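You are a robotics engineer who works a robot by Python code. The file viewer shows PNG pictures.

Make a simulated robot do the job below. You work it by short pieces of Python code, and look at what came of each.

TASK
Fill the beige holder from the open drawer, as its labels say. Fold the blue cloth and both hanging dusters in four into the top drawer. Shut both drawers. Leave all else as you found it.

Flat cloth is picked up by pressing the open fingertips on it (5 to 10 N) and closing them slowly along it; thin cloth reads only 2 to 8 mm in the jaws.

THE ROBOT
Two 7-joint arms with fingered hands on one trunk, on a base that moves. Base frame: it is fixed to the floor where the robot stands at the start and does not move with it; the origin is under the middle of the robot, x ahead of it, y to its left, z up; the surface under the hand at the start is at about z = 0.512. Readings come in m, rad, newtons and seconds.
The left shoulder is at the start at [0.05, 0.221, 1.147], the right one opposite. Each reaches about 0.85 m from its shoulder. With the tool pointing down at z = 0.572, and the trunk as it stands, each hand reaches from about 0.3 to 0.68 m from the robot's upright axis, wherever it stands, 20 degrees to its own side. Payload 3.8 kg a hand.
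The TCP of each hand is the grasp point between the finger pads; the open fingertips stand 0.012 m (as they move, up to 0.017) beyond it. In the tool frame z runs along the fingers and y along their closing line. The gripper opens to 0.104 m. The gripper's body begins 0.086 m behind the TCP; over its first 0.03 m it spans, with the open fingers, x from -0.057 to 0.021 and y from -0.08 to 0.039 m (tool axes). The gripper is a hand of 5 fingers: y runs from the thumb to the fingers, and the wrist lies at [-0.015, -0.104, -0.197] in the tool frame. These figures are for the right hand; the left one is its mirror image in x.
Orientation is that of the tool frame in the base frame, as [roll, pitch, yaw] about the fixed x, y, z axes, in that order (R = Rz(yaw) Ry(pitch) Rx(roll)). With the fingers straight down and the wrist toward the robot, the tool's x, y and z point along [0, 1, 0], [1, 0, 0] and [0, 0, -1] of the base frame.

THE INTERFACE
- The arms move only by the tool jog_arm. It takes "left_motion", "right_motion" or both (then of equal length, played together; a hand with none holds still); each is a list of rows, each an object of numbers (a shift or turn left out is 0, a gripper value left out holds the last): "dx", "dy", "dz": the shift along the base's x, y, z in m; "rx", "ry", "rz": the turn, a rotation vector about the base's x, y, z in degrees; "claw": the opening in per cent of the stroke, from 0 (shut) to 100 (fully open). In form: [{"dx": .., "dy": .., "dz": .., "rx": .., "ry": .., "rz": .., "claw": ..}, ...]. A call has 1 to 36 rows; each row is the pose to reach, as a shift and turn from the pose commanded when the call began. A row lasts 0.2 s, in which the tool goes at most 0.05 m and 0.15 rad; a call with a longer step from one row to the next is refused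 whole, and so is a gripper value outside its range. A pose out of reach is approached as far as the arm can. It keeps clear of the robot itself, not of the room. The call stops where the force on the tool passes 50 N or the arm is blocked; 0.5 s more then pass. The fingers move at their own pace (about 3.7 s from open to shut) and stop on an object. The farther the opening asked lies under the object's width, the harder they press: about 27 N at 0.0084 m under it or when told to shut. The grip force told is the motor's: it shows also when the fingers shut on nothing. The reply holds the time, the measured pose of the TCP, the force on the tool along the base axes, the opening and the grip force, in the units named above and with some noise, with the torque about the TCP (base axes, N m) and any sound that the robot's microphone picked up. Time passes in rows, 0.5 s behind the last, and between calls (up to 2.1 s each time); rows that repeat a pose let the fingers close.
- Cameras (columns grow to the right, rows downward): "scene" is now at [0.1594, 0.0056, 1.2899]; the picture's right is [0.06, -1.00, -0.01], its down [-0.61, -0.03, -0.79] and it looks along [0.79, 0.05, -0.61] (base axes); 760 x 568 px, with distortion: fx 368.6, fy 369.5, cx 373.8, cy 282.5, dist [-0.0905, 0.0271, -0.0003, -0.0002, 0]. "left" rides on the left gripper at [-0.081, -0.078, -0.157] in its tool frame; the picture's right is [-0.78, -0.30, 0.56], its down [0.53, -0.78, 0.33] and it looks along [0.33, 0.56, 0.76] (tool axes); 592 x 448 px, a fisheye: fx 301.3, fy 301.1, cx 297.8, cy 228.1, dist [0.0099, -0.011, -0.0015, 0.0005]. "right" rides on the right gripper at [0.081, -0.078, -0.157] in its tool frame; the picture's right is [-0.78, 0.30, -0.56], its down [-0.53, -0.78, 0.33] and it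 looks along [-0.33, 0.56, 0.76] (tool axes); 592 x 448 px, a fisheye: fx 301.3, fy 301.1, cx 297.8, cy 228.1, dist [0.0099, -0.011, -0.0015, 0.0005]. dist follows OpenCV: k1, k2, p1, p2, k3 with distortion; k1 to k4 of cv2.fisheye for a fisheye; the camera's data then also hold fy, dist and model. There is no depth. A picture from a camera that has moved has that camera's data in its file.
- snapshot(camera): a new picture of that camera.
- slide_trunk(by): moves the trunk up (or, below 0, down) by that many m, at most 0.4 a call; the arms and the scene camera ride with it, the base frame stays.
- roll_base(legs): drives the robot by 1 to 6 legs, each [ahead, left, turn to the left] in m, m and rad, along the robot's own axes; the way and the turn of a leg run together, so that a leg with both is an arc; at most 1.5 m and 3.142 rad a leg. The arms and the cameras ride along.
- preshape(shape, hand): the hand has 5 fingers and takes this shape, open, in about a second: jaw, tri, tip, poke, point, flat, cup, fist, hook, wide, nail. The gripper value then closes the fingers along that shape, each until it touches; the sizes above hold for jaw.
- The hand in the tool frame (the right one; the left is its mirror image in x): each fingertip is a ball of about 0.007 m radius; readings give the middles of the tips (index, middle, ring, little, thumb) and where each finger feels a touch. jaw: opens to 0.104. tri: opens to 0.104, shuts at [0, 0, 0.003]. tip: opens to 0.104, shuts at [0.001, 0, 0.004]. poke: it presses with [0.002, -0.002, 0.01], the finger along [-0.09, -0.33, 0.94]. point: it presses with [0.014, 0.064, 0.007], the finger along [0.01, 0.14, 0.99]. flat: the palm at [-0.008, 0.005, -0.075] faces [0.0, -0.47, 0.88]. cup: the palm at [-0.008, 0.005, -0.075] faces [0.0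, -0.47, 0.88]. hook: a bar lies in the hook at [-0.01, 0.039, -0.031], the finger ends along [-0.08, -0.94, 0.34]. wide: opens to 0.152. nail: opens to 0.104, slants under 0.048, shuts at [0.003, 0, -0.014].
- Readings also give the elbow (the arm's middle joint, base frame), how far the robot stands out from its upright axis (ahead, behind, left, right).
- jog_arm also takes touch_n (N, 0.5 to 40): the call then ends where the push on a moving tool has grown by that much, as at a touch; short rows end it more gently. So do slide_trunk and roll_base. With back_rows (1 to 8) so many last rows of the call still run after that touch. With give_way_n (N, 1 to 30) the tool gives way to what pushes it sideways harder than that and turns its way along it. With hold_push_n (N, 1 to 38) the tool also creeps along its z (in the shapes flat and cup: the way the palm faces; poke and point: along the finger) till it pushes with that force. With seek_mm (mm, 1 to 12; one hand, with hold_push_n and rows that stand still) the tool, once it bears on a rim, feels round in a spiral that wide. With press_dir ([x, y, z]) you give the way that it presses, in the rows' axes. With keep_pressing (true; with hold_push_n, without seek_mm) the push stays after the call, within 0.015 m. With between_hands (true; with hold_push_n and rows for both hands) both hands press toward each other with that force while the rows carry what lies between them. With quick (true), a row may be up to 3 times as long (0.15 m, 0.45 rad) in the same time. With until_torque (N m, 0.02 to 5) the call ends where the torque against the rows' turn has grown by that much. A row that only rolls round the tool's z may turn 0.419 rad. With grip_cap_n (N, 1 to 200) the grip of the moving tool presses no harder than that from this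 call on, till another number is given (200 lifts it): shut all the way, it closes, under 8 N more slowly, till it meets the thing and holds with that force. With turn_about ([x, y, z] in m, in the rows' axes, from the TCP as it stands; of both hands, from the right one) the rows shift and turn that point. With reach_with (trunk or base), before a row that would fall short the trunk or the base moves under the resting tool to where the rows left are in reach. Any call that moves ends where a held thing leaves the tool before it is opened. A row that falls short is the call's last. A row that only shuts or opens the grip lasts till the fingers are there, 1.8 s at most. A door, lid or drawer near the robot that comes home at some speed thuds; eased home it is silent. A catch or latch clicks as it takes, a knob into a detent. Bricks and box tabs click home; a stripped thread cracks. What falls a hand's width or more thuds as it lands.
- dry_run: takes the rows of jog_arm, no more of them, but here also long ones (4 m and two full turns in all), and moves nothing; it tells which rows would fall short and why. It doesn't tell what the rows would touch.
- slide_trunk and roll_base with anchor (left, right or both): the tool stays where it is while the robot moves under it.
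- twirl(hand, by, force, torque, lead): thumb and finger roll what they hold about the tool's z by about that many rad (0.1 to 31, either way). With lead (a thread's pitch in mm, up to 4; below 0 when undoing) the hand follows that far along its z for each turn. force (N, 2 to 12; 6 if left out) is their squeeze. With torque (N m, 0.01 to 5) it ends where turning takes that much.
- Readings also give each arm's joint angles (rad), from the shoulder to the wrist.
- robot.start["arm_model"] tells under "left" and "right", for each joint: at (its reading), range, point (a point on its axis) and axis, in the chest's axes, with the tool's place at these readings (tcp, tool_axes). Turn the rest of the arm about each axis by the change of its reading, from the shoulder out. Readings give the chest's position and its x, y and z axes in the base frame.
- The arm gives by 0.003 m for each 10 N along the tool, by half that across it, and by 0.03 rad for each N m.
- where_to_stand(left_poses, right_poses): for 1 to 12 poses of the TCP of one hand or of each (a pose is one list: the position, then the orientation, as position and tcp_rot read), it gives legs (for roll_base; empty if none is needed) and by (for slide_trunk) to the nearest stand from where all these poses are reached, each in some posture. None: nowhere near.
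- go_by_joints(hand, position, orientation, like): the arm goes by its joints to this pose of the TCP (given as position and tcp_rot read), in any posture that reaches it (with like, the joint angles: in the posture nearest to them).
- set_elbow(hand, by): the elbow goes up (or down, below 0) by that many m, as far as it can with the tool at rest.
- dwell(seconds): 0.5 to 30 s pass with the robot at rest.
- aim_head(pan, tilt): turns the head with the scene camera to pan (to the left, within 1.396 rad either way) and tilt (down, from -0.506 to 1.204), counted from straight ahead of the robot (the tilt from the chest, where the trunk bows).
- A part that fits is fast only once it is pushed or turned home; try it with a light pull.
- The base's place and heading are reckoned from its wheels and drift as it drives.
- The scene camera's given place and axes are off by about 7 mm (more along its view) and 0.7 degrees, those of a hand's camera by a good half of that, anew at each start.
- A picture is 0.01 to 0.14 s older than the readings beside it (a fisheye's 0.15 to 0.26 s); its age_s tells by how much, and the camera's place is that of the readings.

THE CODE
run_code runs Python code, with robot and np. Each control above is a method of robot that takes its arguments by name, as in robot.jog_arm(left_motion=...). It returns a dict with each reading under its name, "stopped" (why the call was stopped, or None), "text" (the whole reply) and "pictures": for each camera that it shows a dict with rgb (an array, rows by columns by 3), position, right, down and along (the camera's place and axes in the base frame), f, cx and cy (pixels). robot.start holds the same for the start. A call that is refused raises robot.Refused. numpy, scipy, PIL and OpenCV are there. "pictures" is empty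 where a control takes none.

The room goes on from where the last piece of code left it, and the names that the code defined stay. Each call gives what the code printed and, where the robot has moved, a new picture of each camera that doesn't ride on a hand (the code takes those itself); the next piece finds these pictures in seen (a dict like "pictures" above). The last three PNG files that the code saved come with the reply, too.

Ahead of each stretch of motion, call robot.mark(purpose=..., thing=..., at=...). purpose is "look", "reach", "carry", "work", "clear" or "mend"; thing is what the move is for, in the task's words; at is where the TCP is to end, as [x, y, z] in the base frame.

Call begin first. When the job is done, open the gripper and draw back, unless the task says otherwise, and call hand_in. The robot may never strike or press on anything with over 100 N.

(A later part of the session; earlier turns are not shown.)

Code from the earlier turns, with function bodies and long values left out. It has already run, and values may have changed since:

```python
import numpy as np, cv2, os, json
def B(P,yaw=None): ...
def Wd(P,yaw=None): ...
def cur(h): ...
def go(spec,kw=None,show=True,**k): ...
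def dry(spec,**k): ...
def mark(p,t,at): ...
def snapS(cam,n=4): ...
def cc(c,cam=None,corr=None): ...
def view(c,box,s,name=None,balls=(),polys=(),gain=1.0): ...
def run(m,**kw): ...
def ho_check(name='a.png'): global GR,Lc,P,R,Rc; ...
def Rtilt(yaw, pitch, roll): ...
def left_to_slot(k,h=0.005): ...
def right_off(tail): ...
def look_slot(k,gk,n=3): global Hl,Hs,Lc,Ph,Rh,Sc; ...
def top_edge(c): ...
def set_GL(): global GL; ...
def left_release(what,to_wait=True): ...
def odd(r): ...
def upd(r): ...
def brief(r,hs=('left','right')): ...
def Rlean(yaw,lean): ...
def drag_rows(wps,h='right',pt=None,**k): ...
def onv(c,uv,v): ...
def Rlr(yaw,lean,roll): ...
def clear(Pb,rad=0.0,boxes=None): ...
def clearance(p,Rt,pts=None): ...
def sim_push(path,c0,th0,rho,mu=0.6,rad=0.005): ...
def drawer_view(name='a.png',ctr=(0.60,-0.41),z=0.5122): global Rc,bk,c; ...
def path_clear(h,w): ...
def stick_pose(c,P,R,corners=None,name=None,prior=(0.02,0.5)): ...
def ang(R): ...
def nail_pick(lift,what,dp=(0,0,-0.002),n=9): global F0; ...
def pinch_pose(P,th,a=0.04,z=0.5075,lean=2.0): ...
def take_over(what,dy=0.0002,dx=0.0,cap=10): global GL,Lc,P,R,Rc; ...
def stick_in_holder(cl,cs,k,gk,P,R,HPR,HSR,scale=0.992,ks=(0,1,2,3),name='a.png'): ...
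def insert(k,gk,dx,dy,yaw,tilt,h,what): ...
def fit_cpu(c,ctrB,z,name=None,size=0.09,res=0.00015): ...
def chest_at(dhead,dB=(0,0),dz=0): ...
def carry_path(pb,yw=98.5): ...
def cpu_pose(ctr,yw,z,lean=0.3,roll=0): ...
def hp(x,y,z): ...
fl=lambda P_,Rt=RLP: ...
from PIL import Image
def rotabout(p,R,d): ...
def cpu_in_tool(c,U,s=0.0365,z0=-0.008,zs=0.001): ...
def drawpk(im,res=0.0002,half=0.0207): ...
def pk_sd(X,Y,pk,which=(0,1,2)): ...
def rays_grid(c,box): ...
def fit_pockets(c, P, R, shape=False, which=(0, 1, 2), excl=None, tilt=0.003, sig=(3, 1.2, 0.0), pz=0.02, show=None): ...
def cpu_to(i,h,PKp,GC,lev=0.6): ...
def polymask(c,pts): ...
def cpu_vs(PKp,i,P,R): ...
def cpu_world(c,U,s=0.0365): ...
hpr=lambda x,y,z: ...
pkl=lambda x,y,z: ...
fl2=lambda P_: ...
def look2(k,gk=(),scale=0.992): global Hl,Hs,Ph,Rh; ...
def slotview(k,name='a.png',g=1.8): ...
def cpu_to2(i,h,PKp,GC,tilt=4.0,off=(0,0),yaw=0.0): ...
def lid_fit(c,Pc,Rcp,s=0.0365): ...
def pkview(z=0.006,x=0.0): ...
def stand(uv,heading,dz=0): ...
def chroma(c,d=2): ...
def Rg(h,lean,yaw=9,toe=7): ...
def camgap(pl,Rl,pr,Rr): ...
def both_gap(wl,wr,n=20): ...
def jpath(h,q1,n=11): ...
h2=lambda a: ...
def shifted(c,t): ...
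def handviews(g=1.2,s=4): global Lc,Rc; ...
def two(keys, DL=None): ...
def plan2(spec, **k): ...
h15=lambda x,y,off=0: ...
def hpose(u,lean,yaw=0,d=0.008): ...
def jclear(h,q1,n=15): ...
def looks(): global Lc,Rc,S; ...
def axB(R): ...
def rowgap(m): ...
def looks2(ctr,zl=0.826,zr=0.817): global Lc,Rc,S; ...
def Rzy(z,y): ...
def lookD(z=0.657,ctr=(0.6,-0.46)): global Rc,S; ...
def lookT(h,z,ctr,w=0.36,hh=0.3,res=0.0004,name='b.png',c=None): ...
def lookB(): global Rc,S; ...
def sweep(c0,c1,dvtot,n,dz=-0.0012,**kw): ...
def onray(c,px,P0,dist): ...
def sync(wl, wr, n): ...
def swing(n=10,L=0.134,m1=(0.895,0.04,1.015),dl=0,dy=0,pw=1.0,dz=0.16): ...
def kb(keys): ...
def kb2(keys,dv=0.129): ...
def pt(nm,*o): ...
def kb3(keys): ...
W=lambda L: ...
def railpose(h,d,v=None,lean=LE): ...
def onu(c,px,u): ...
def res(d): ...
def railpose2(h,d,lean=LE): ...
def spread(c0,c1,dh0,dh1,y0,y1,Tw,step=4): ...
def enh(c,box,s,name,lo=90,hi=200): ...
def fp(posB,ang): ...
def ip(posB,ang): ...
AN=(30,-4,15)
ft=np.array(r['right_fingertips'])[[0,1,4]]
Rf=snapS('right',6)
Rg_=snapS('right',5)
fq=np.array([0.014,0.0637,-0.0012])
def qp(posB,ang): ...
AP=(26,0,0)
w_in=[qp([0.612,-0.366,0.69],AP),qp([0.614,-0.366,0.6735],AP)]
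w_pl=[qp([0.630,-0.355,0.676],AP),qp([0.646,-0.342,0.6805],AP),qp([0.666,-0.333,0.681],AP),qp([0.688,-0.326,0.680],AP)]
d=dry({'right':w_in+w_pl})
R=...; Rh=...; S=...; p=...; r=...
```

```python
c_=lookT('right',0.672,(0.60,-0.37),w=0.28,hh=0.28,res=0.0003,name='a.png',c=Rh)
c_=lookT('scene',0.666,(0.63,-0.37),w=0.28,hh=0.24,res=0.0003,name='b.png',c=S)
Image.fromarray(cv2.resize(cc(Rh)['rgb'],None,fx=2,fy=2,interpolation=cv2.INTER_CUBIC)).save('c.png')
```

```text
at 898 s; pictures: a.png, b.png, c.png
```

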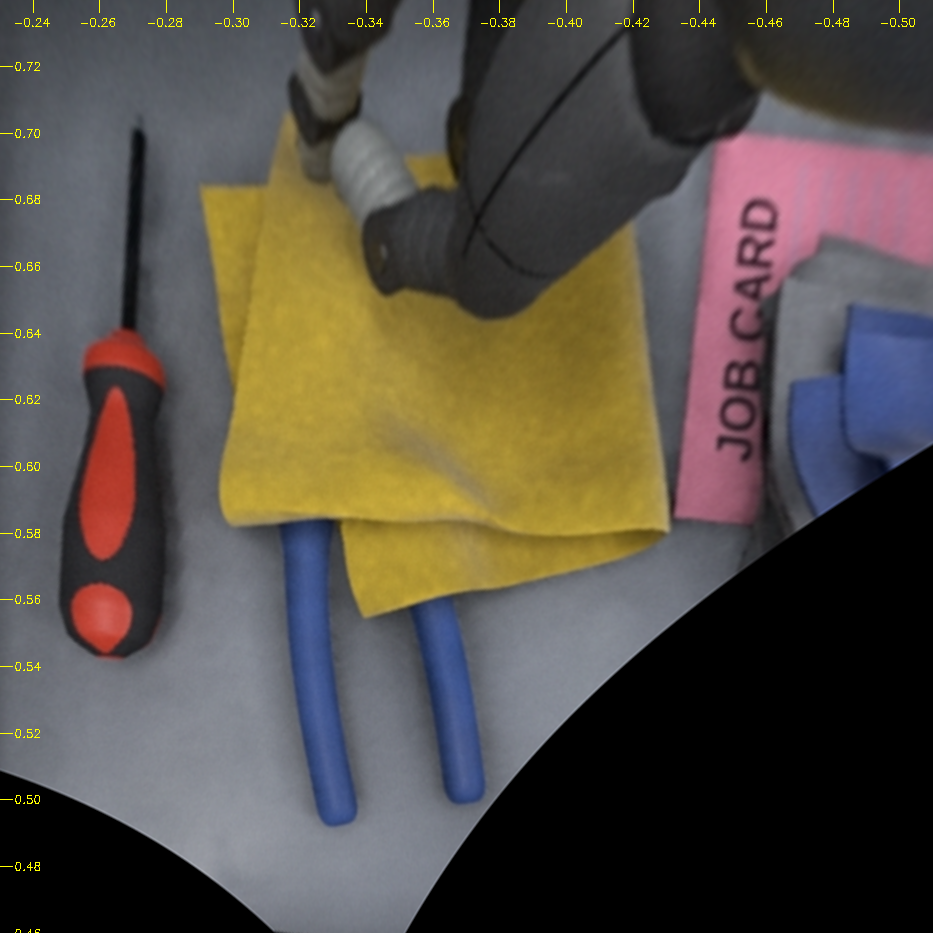

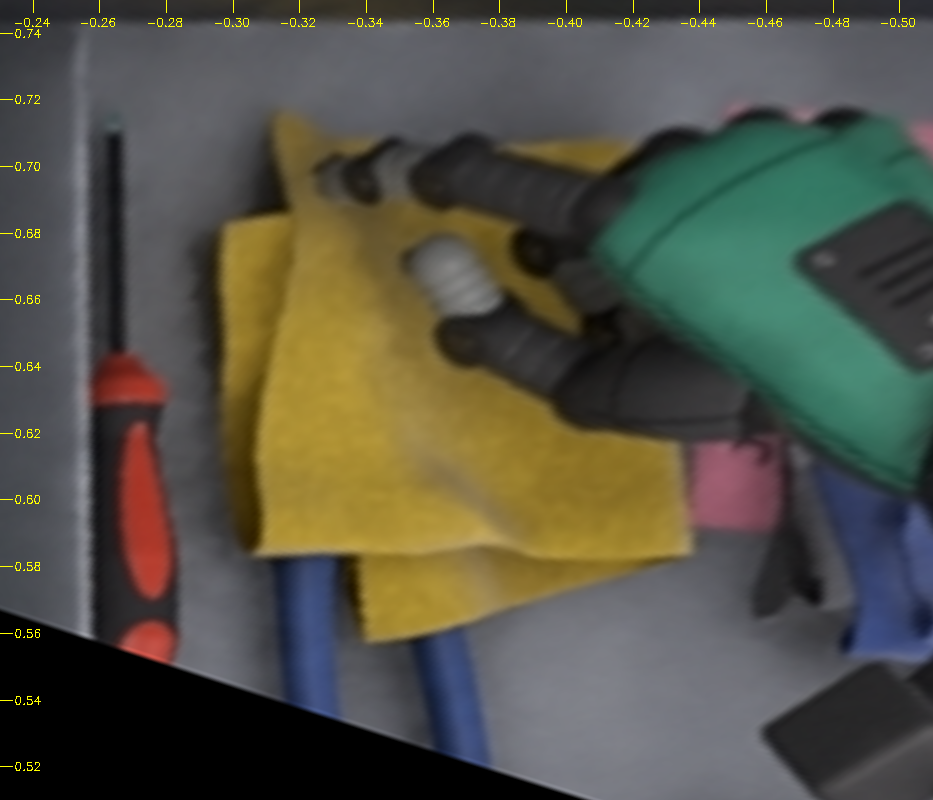

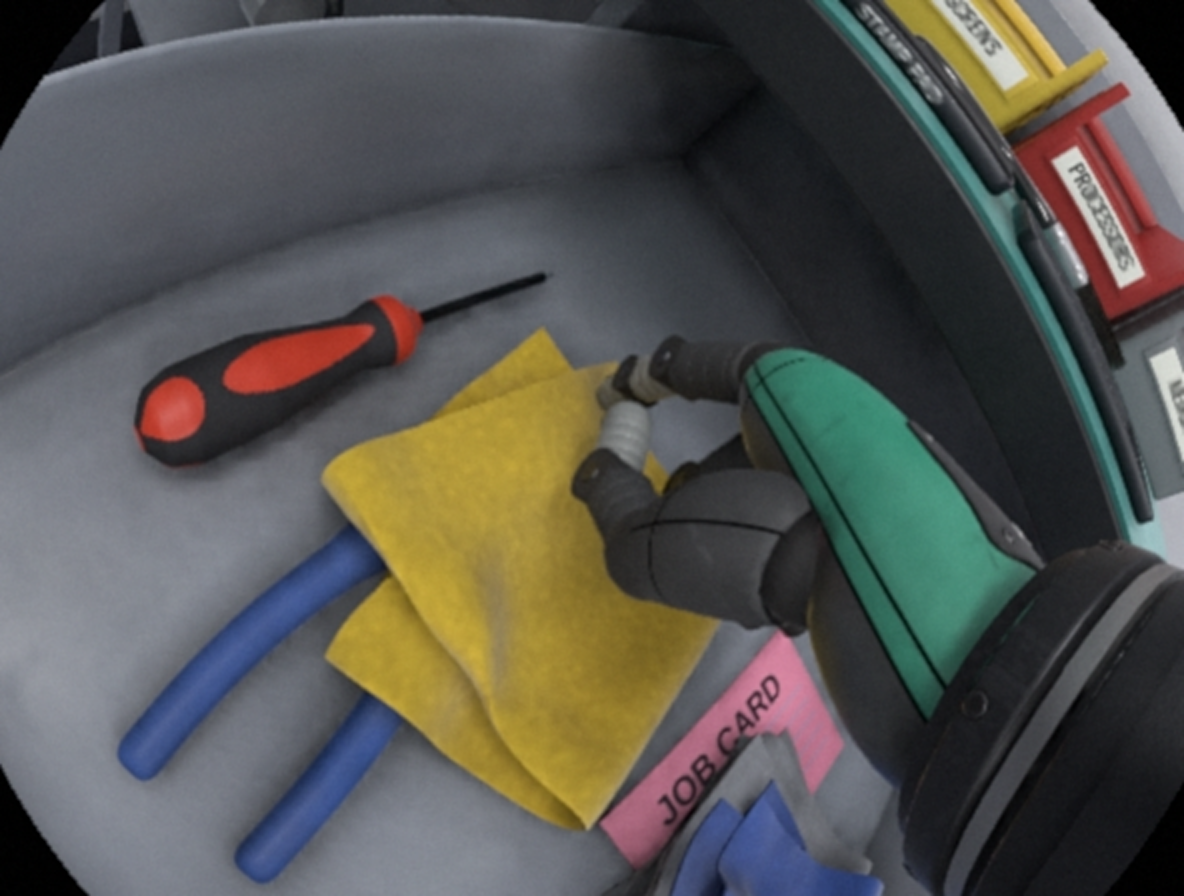

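```python
AQ=(26,-8,0)
w=[qp([0.688,-0.326,0.695],AP),qp([0.655,-0.320,0.708],(26,-3,0)),qp([0.602,-0.313,0.703],AQ)]
d=dry({'right':w},vp=0.016)
if d['text'].startswith('every row'):
    mark('mend','yellow duster (top half shifted)',w[-1][0])
    r=go({'right':w},vp=0.016)
    p,R=cur('right'); print(B(p+R.apply(r['right_fingertips'][0])))
    S=snapS('scene',5); view(S,(520,425,660,565),7,'b.png',gain=1.4)
    Ri=snapS('right',2); Ri=snapS('right',5); view(Ri,(180,100,420,360),4,'c.png',gain=1.4)
    c_=lookT('scene',0.666,(0.63,-0.37),w=0.28,hh=0.24,res=0.0003,name='a.png',c=S)
```

```text
8 rows: every row is in reach
right fingertips at the last pose, as now bent (base frame): [[0.649, -0.194, 0.703], [0.614, -0.249, 0.77], [0.621, -0.263, 0.774], [0.629, -0.272, 0.779], [0.624, -0.207, 0.734]]
t 899.8 stopped: None
  right B [ 0.551  -0.3532  0.711 ] F [-0.3, -0.4, 0.3]  w 0.0 gf 0.1 elb [ 0.4  -0.41  1.24] q [ 0.49  1.97 -1.67  2.1   1.12  0.22 -0.03] touch None
[ 0.6009 -0.3132  0.7023]
at 900 s; pictures: scene, b.png, c.png, a.png
```

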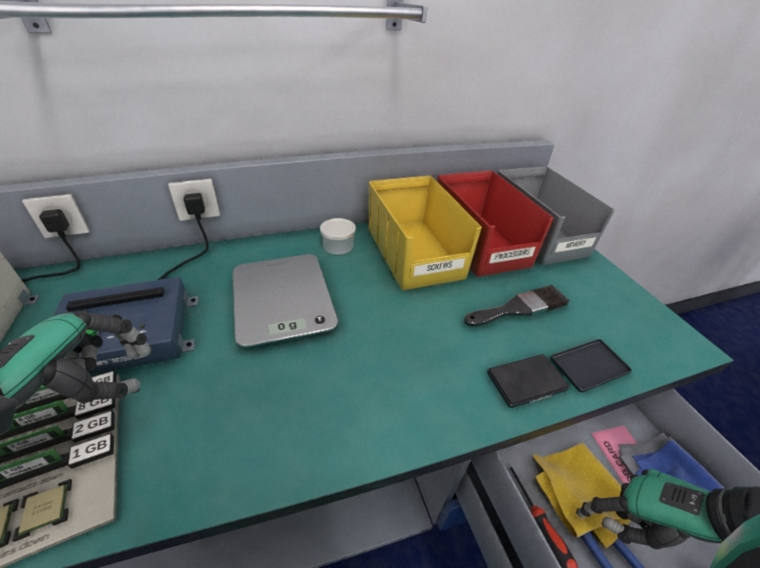

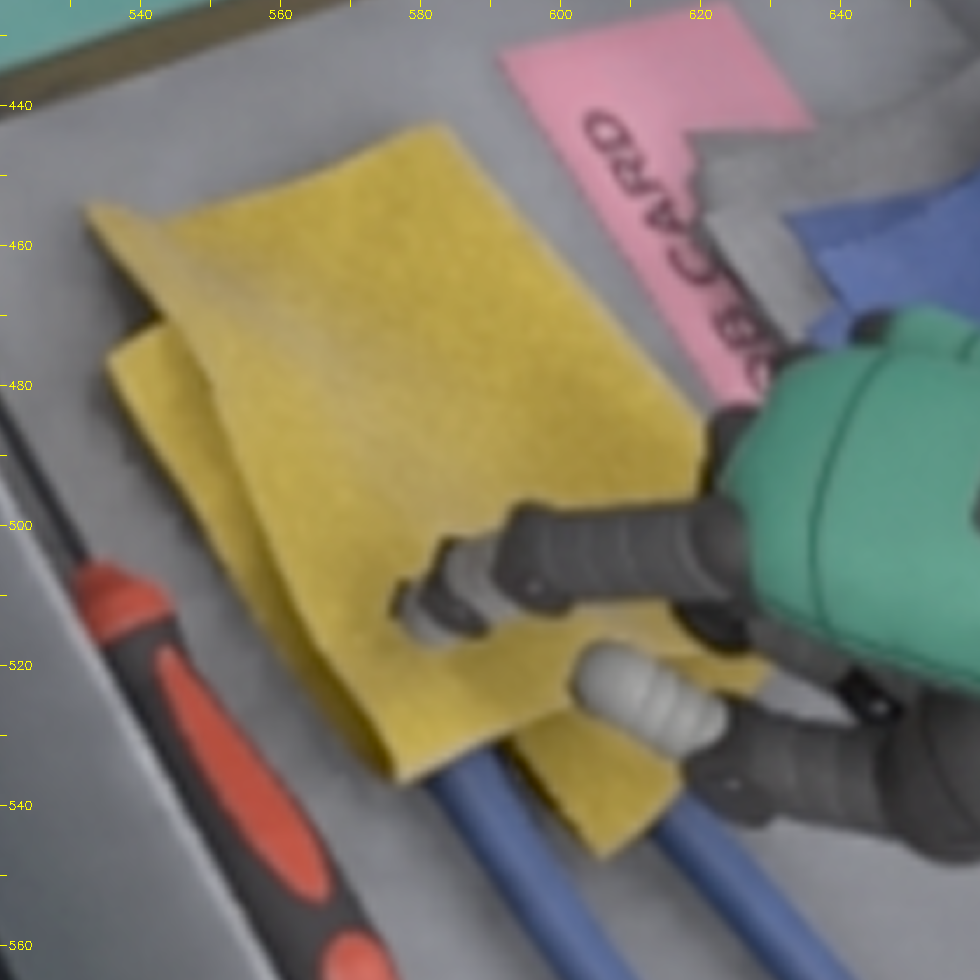

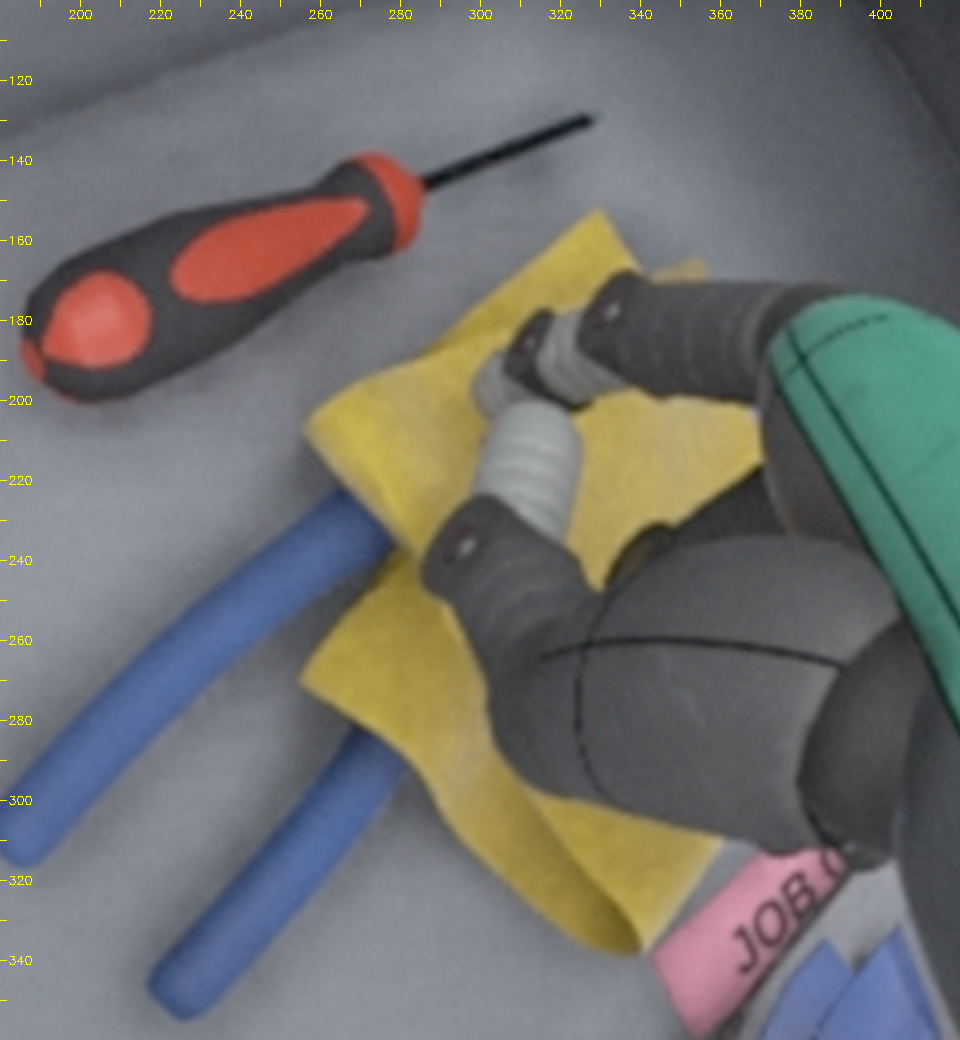

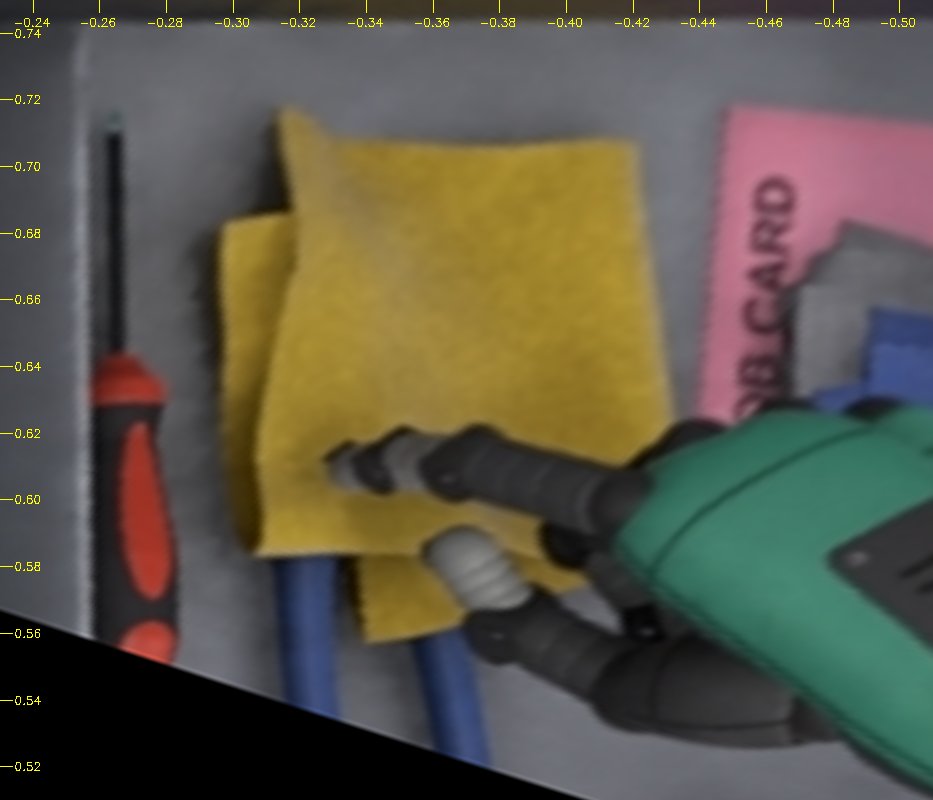

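```python
pt('top near-left',(Rh,(161,238)),(Ri,(256,206)))
pt('bottom near-left',(Rh,(162,328)),(Ri,(255,270)))
pt('layer3 corner',(Rh,(271,163)),(Ri,(329.5,152)))
mark('mend','yellow duster (top half shifted)',qp([0.574,-0.340,0.68],AQ)[0])
r=go({'right':[qp([0.598,-0.311,0.6805],AQ)]},kw=dict(touch_n=1.8),vp=0.005,ease=False)
p,R=cur('right'); f0=B(p+R.apply(fq)); print(f0)
r=go({'right':[qp(f0+[-0.014,-0.014,0.0],AQ)]},kw=dict(touch_n=2.5),vp=0.004,ease=False)
S=snapS('scene',5); view(S,(520,425,660,565),7,'b.png',gain=1.4)
Ri=snapS('right',2); Ri=snapS('right',5); view(Ri,(180,100,420,360),4,'c.png',gain=1.4)
c_=lookT('scene',0.666,(0.63,-0.37),w=0.28,hh=0.24,res=0.0003,name='a.png',c=S)
```

```text
top near-left [ 0.5892 -0.2951  0.6576] [0.0013, 0.0013]
bottom near-left [ 0.5598 -0.3393  0.6481] [0.0006, 0.0006]
layer3 corner [ 0.6898 -0.2876  0.6667] [0.0017, 0.0017]
t 901.3 stopped: None
  right B [ 0.5473 -0.3513  0.6881] F [0.0, -0.1, -0.1]  w 0.0 gf 0.1 elb [ 0.4  -0.42  1.22] q [ 0.57  1.9  -1.76  2.05  1.22  0.19 -0.14] touch None
[ 0.5981 -0.3112  0.6801]
  !! stopped in row 5 (right hand): the force on the tool changed by as much as was asked; the commanded pose now lies on the row's line, as far along as the tool got
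t 903.0 stopped: stopped in row 5 (right hand): the force on the tool changed by as much as was asked; the 
  right B [ 0.5356 -0.3635  0.6894] F [0.7, 1.1, 2.7]  w 0.0 gf 0.1 elb [ 0.41 -0.42  1.22] q [ 0.48  1.91 -1.72  2.02  1.1   0.28 -0.02] touch None
at 903 s; pictures: scene, b.png, c.png, a.png
```

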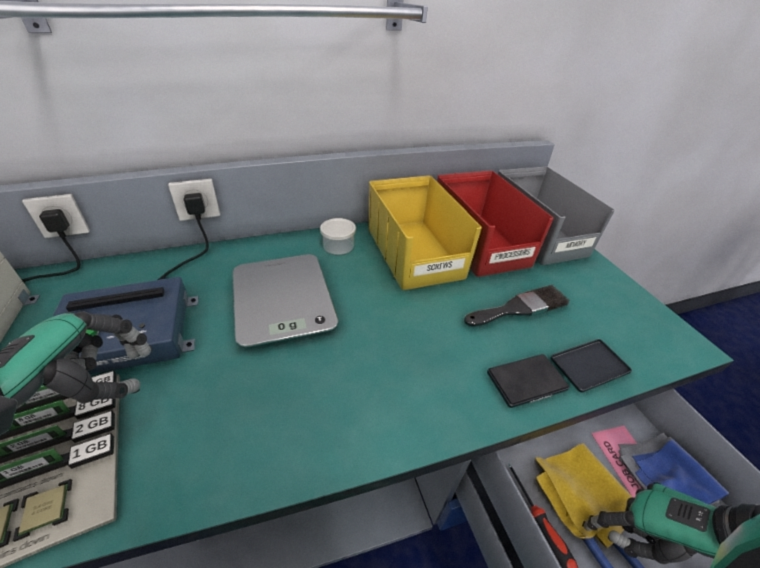

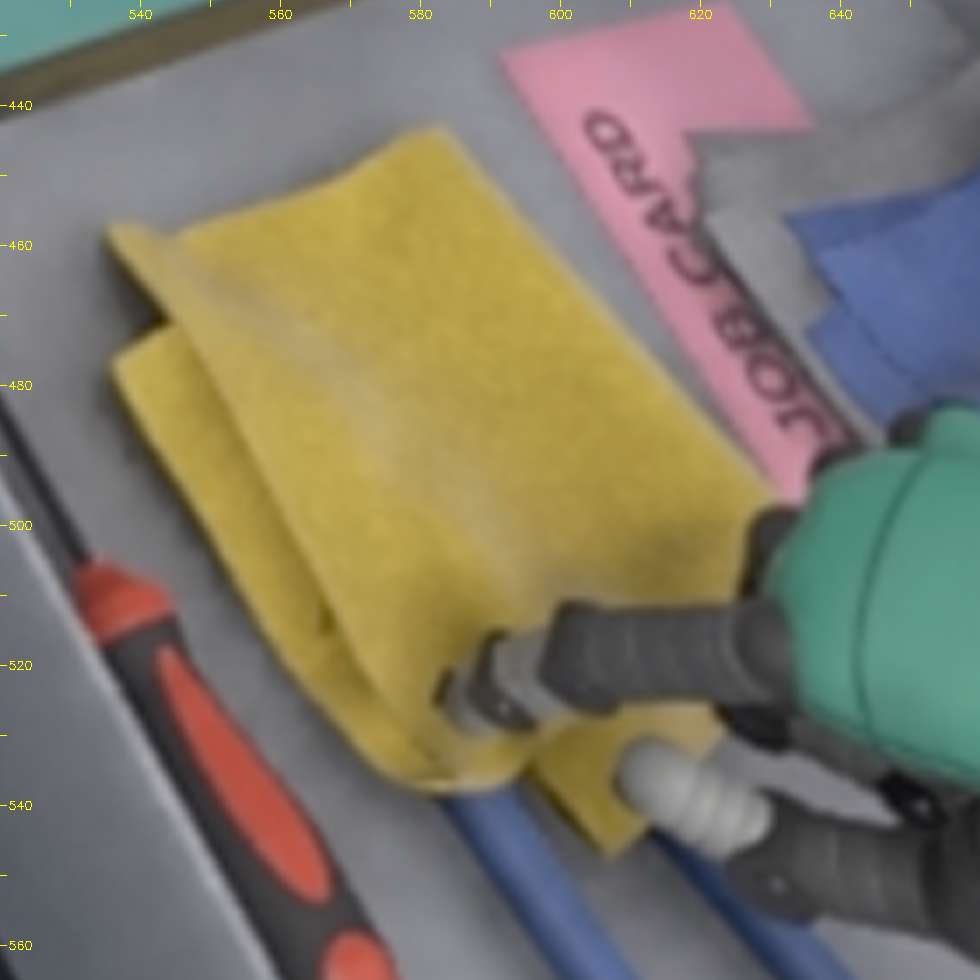

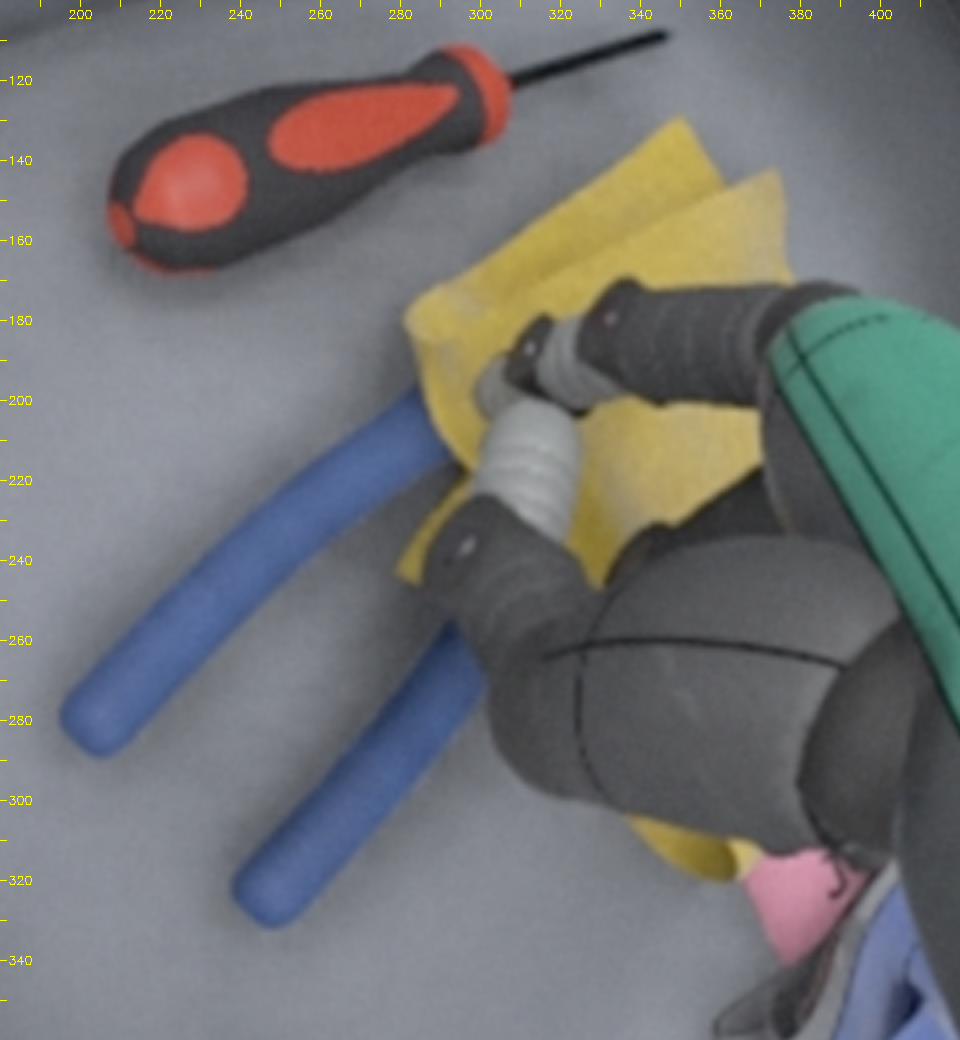

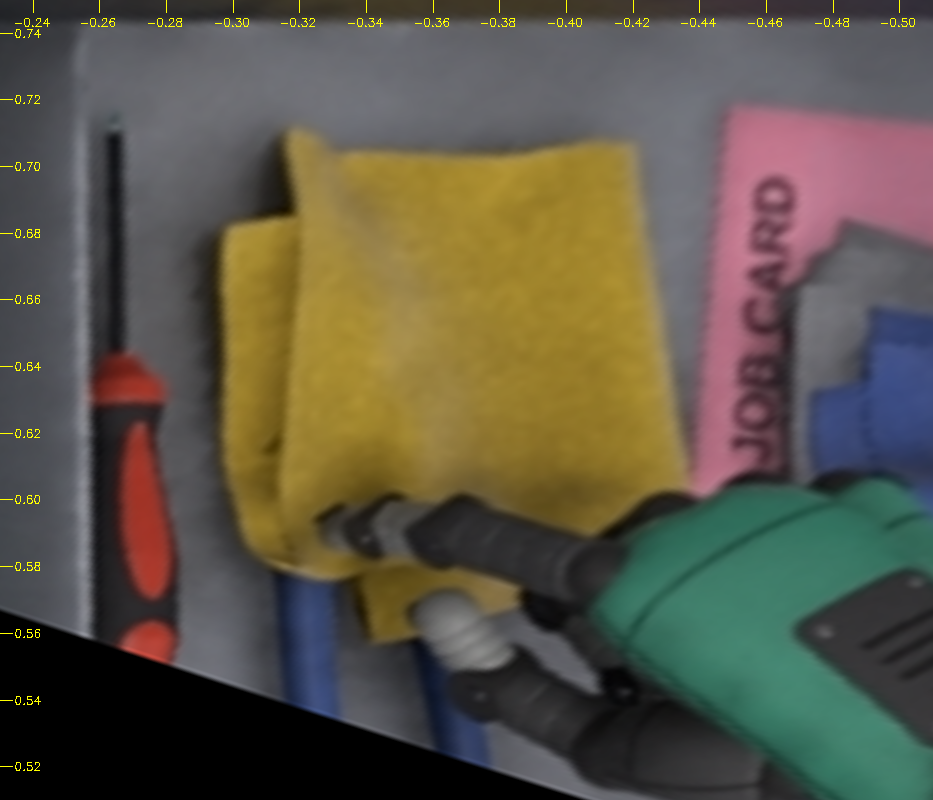

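```python
p,R=cur('right'); f0=B(p+R.apply(fq))
w=[qp(f0+[0,0,0.018],AQ),(Wd([0.572,-0.345,0.728]),Rlr(18,-2,0))]
d=dry({'right':w},vp=0.014)
if d['text'].startswith('every row'):
    mark('mend','yellow duster (top half shifted)',w[-1][0])
    r=go({'right':w},vp=0.014)
    r=upd(robot.preshape(shape='tip',hand='right')); brief(r,('right',)); print(r['right_fingertips'])
    S=snapS('scene',5); view(S,(520,425,660,565),7,'b.png',gain=1.4)
    Rj=snapS('right',2); Rj=snapS('right',5); view(Rj,(160,140,400,400),4,'c.png',gain=1.4)
    c_=lookT('right',0.674,(0.61,-0.36),w=0.26,hh=0.26,res=0.00028,name='a.png',c=Rj)
```

```text
6 rows: every row is in reach
right fingertips at the last pose, as now bent (base frame): [[0.675, -0.187, 0.724], [0.627, -0.24, 0.785], [0.632, -0.255, 0.789], [0.638, -0.266, 0.794], [0.646, -0.199, 0.752]]
t 904.6 stopped: None
  right B [ 0.5718 -0.3443  0.7268] F [-0.5, 0.3, 0.0]  w 0.0 gf 0.0 elb [ 0.38 -0.41  1.24] q [ 0.66  2.02 -1.8   2.16  1.35  0.24 -0.18] touch None
t 905.5 stopped: None
  right B [ 0.5716 -0.3443  0.7266] F [-0.1, 0.0, 0.0]  w 0.0932 gf 0.0 elb [ 0.38 -0.41  1.24] q [ 0.66  2.01 -1.8   2.15  1.35  0.25 -0.18] touch None
[[0.0008, 0.0591, 0.0016], [-0.0086, -0.0037, -0.0483], [-0.0244, -0.0087, -0.0581], [-0.0358, -0.0094, -0.0644], [0.0008, -0.0563, 0.003]]
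at 909 s; pictures: scene, b.png, c.png, a.png
```

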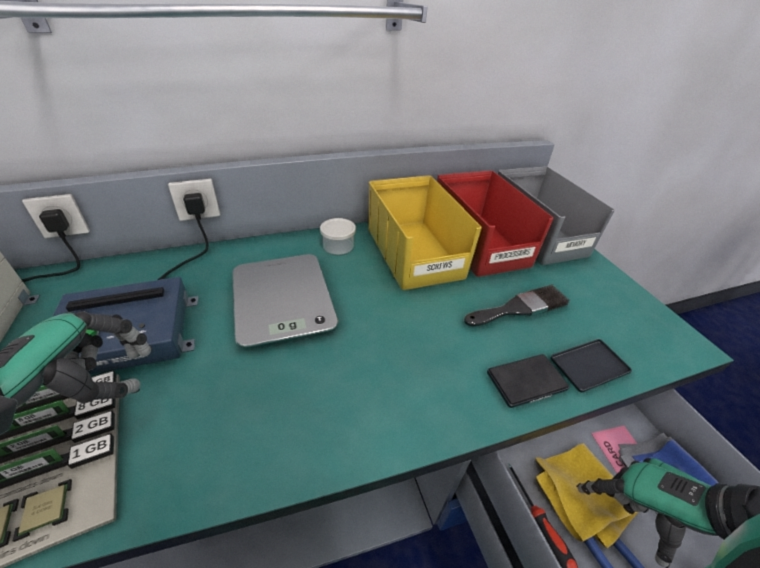

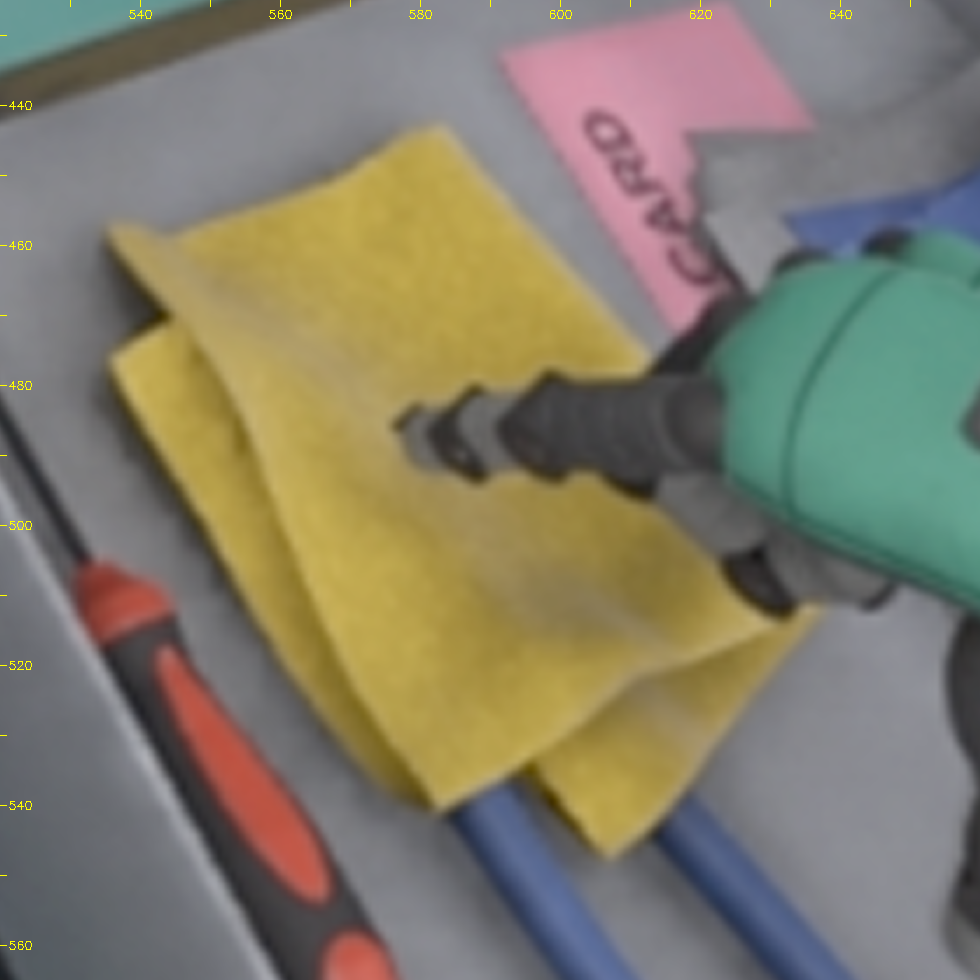

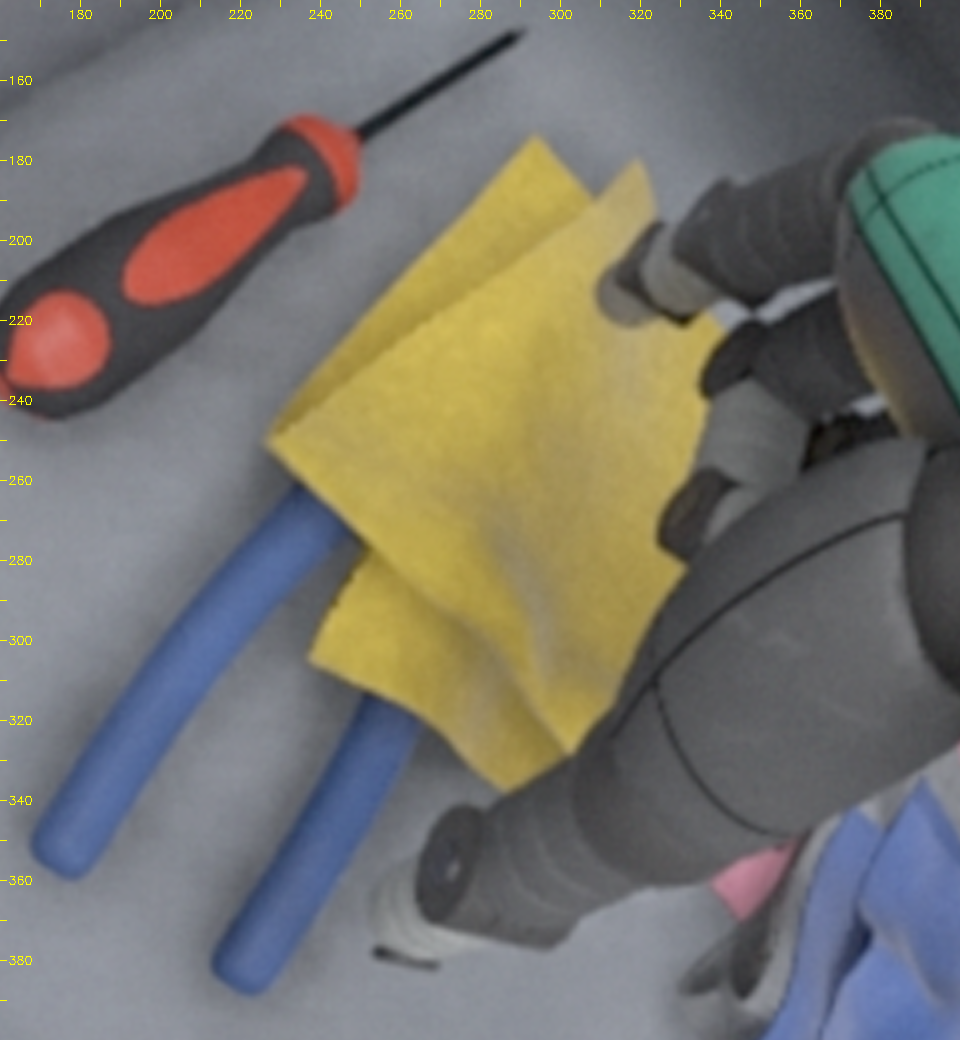

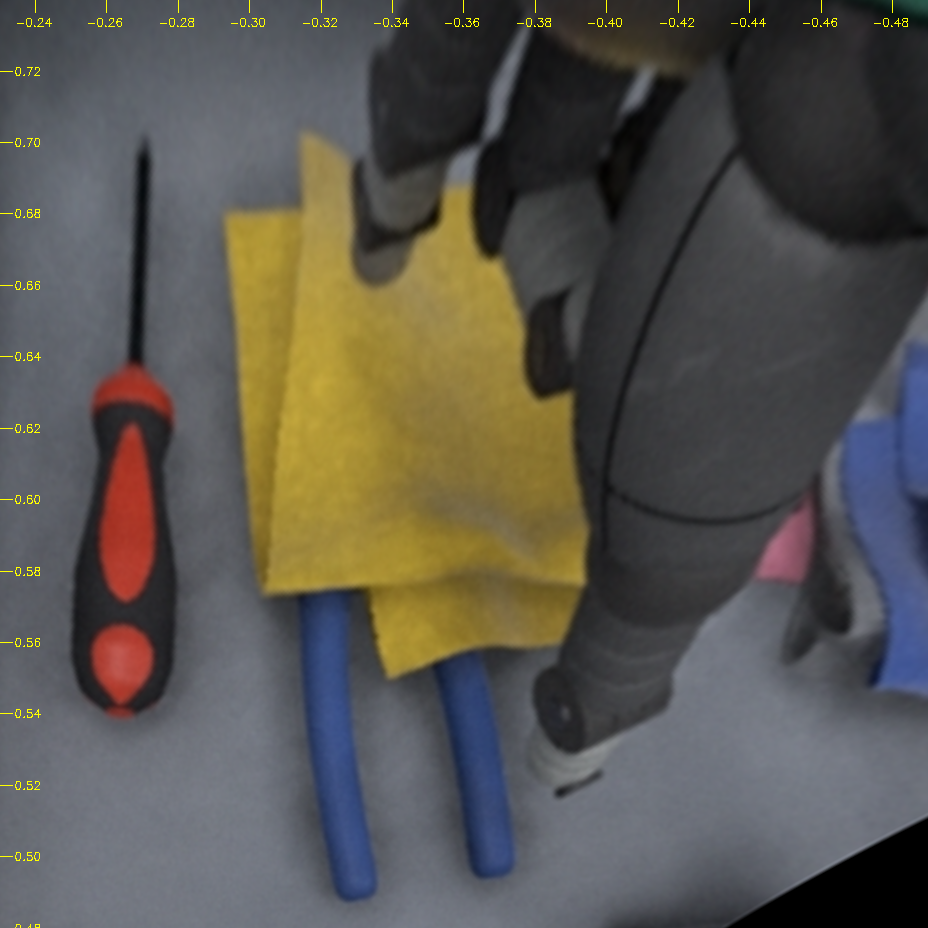

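```python
AT=(12,7,0)
w=[(Wd([0.583,-0.336,0.703]),Rlr(*AT))]
mark('mend','yellow duster (top half shifted)',Wd([0.583,-0.336,0.683]))
r=go({'right':w},n=9,claw={'right':20})
r=upd(robot.dwell(seconds=0.7)); brief(r,('right',))
p,R=cur('right'); ft=np.array(r['right_fingertips'])[[0,4]]; tw=p+R.apply(ft); print(ft,[B(x) for x in tw])
S=snapS('scene',5); view(S,(540,455,660,565),8,'b.png',gain=1.4)
Rk=snapS('right',2); Rk=snapS('right',5); view(Rk,(200,180,380,380),5,'c.png',gain=1.4)
c_=lookT('right',0.676,(0.59,-0.35),w=0.16,hh=0.14,res=0.00016,name='a.png',c=Rk)
im=np.array(Image.open('a.png')); H_,W_=im.shape[:2]
for x in tw:
    b=B(x); cv2.circle(im,(int(W_/2+(-0.35-b[1])/0.00016),int(H_/2-(b[0]-0.59)/0.00016)),44,(255,0,0),2)
Image.fromarray(im).save('a.png')
```

```text
t 911.3 stopped: None
  right B [ 0.583  -0.3363  0.7031] F [0.0, 0.0, -0.3]  w 0.0189 gf 0.0 elb [ 0.39 -0.42  1.2 ] q [ 0.74  1.89 -1.99  2.08  1.53  0.5  -0.34] touch None
t 912.0 stopped: None
  right B [ 0.5829 -0.3361  0.7032] F [0.0, -0.1, -0.3] [0.07, 0.03, -0.16] w 0.0188 gf 0.0 elb [ 0.39 -0.42  1.2 ] q [ 0.74  1.89 -1.99  2.09  1.53  0.5  -0.34] touch None
[[-0.0002  0.0172  0.004 ]
 [ 0.0001 -0.018   0.003 ]] [array([ 0.6001, -0.3326,  0.7012]), array([ 0.5657, -0.3396,  0.6981])]
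at 912 s; pictures: scene, b.png, c.png, a.png
```

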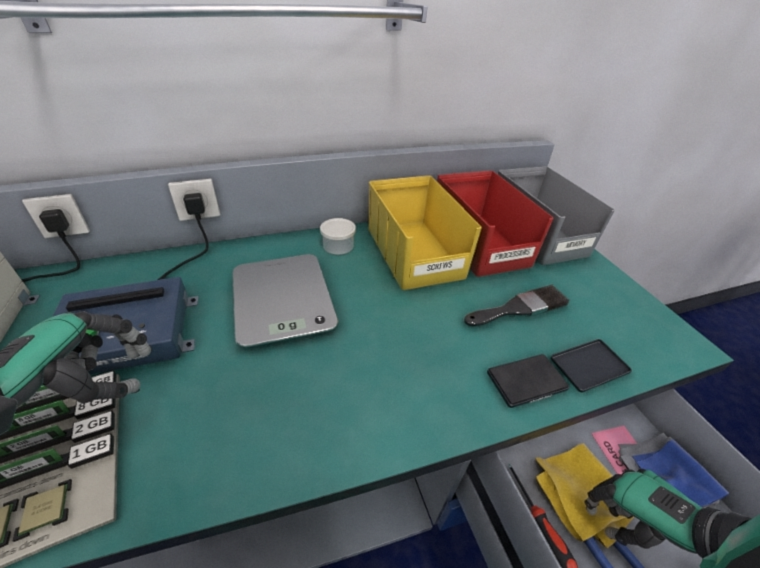

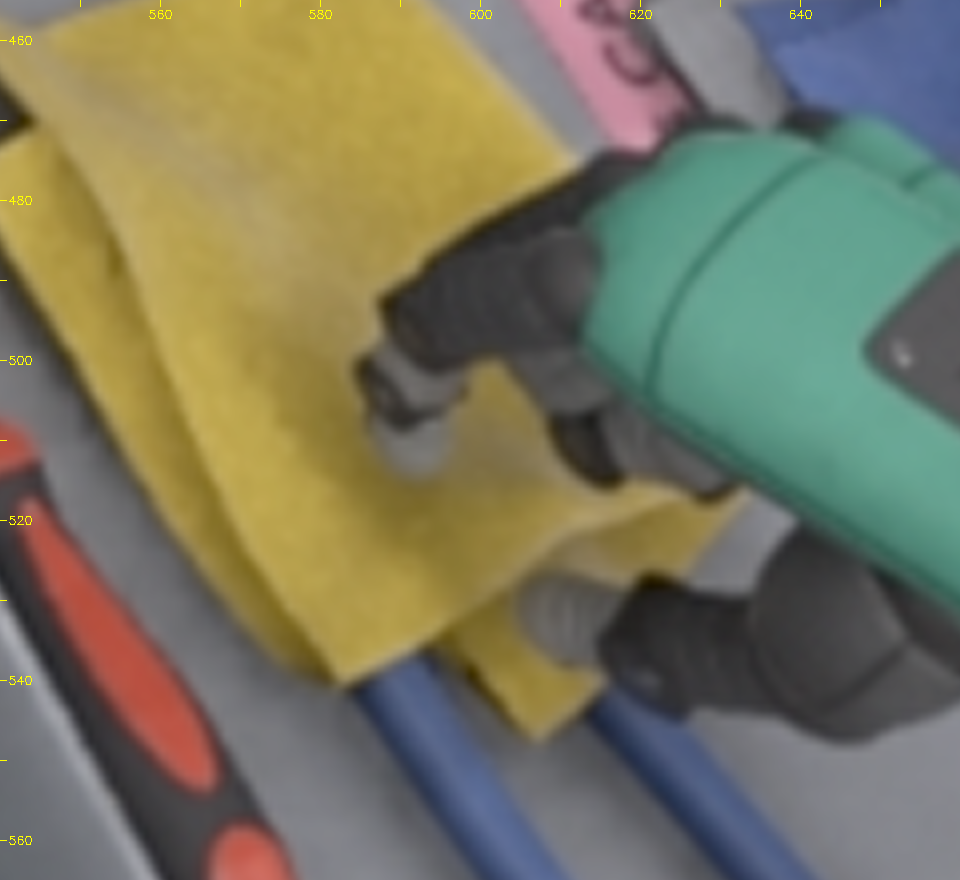

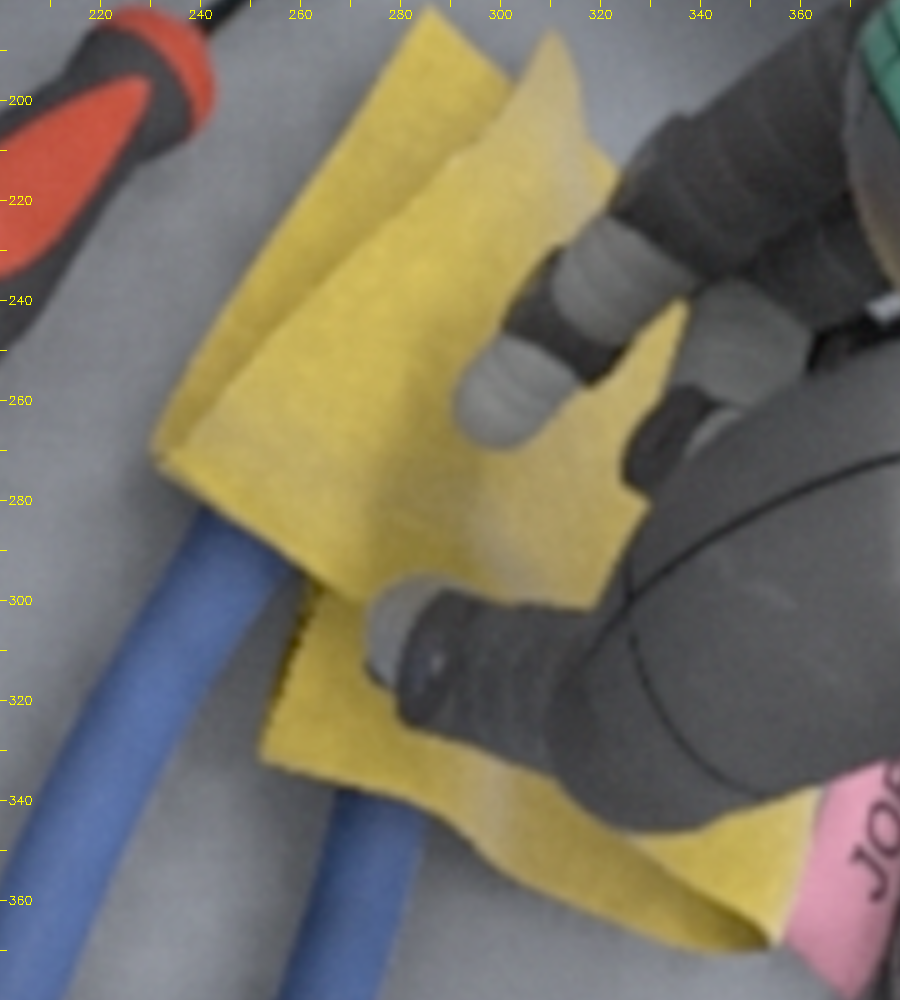

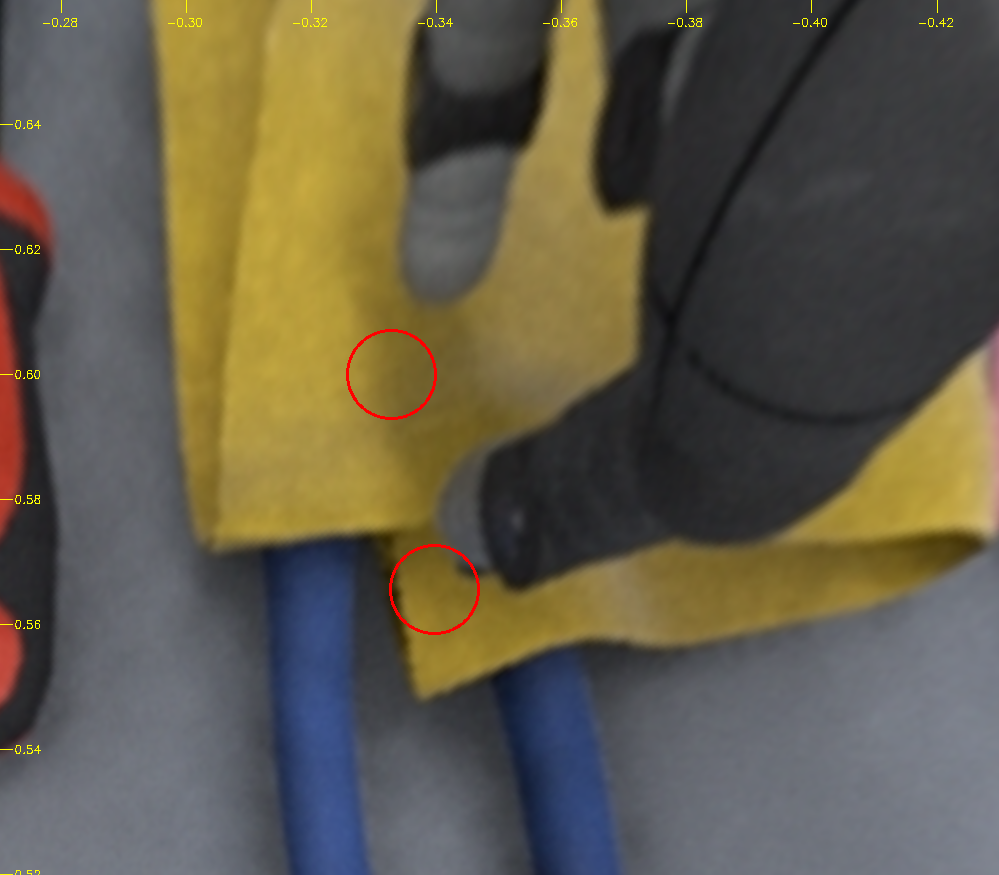

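```python
AT=(10,9,0)
r=go({'right':[(Wd([0.5825,-0.333,0.692]),Rlr(*AT)),(Wd([0.5825,-0.333,0.6805]),Rlr(*AT))]},kw=dict(touch_n=1.5),vp=0.003,ease=False)
p,R=cur('right'); ft=np.array(r['right_fingertips'])[[0,4]]; print([B(x) for x in p+R.apply(ft)])
Rk=snapS('right',3); view(Rk,(200,180,380,380),5,'a.png',gain=1.4)
r=run({'right_motion':[{'claw':15},{'claw':10},{'claw':5},{'claw':0},{'claw':0},{'claw':0}]},grip_cap_n=12)
print(r['right_fingertips'])
S=snapS('scene',5); view(S,(540,455,660,565),8,'b.png',gain=1.4)
Rk=snapS('right',2); Rk=snapS('right',5); view(Rk,(200,180,380,380),5,'c.png',gain=1.4)
```

```text
!! stopped in row 8 (right hand): the force on the tool changed by as much as was asked; the commanded pose now lies on the row's line, as far along as the tool got
t 914.5 stopped: stopped in row 8 (right hand): the force on the tool changed by as much as was asked; the 
  right B [ 0.5825 -0.3339  0.6807] F [-0.5, 0.6, 1.1]  w 0.0195 gf 0.0 elb [ 0.4  -0.42  1.18] q [ 0.74  1.79 -2.05  2.02  1.61  0.64 -0.38] touch None
[array([ 0.5999, -0.3311,  0.6795]), array([ 0.5651, -0.3363,  0.6742])]
t 916.4 stopped: None
  right B [ 0.5832 -0.3335  0.6818] F [2.6, 0.3, 2.4] [1.7, 0.29, 2.12] w 0.0132 gf 12.0 elb [ 0.4  -0.42  1.18] q [ 0.74  1.79 -2.05  2.02  1.61  0.64 -0.38] touch None
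[[0.0021, 0.0096, 0.0017], [-0.0079, -0.0018, -0.0585], [-0.0246, -0.004, -0.0663], [-0.0376, -0.0051, -0.0704], [0.0005, -0.0075, 0.0011]]
at 916 s; pictures: scene, a.png, b.png, c.png
```

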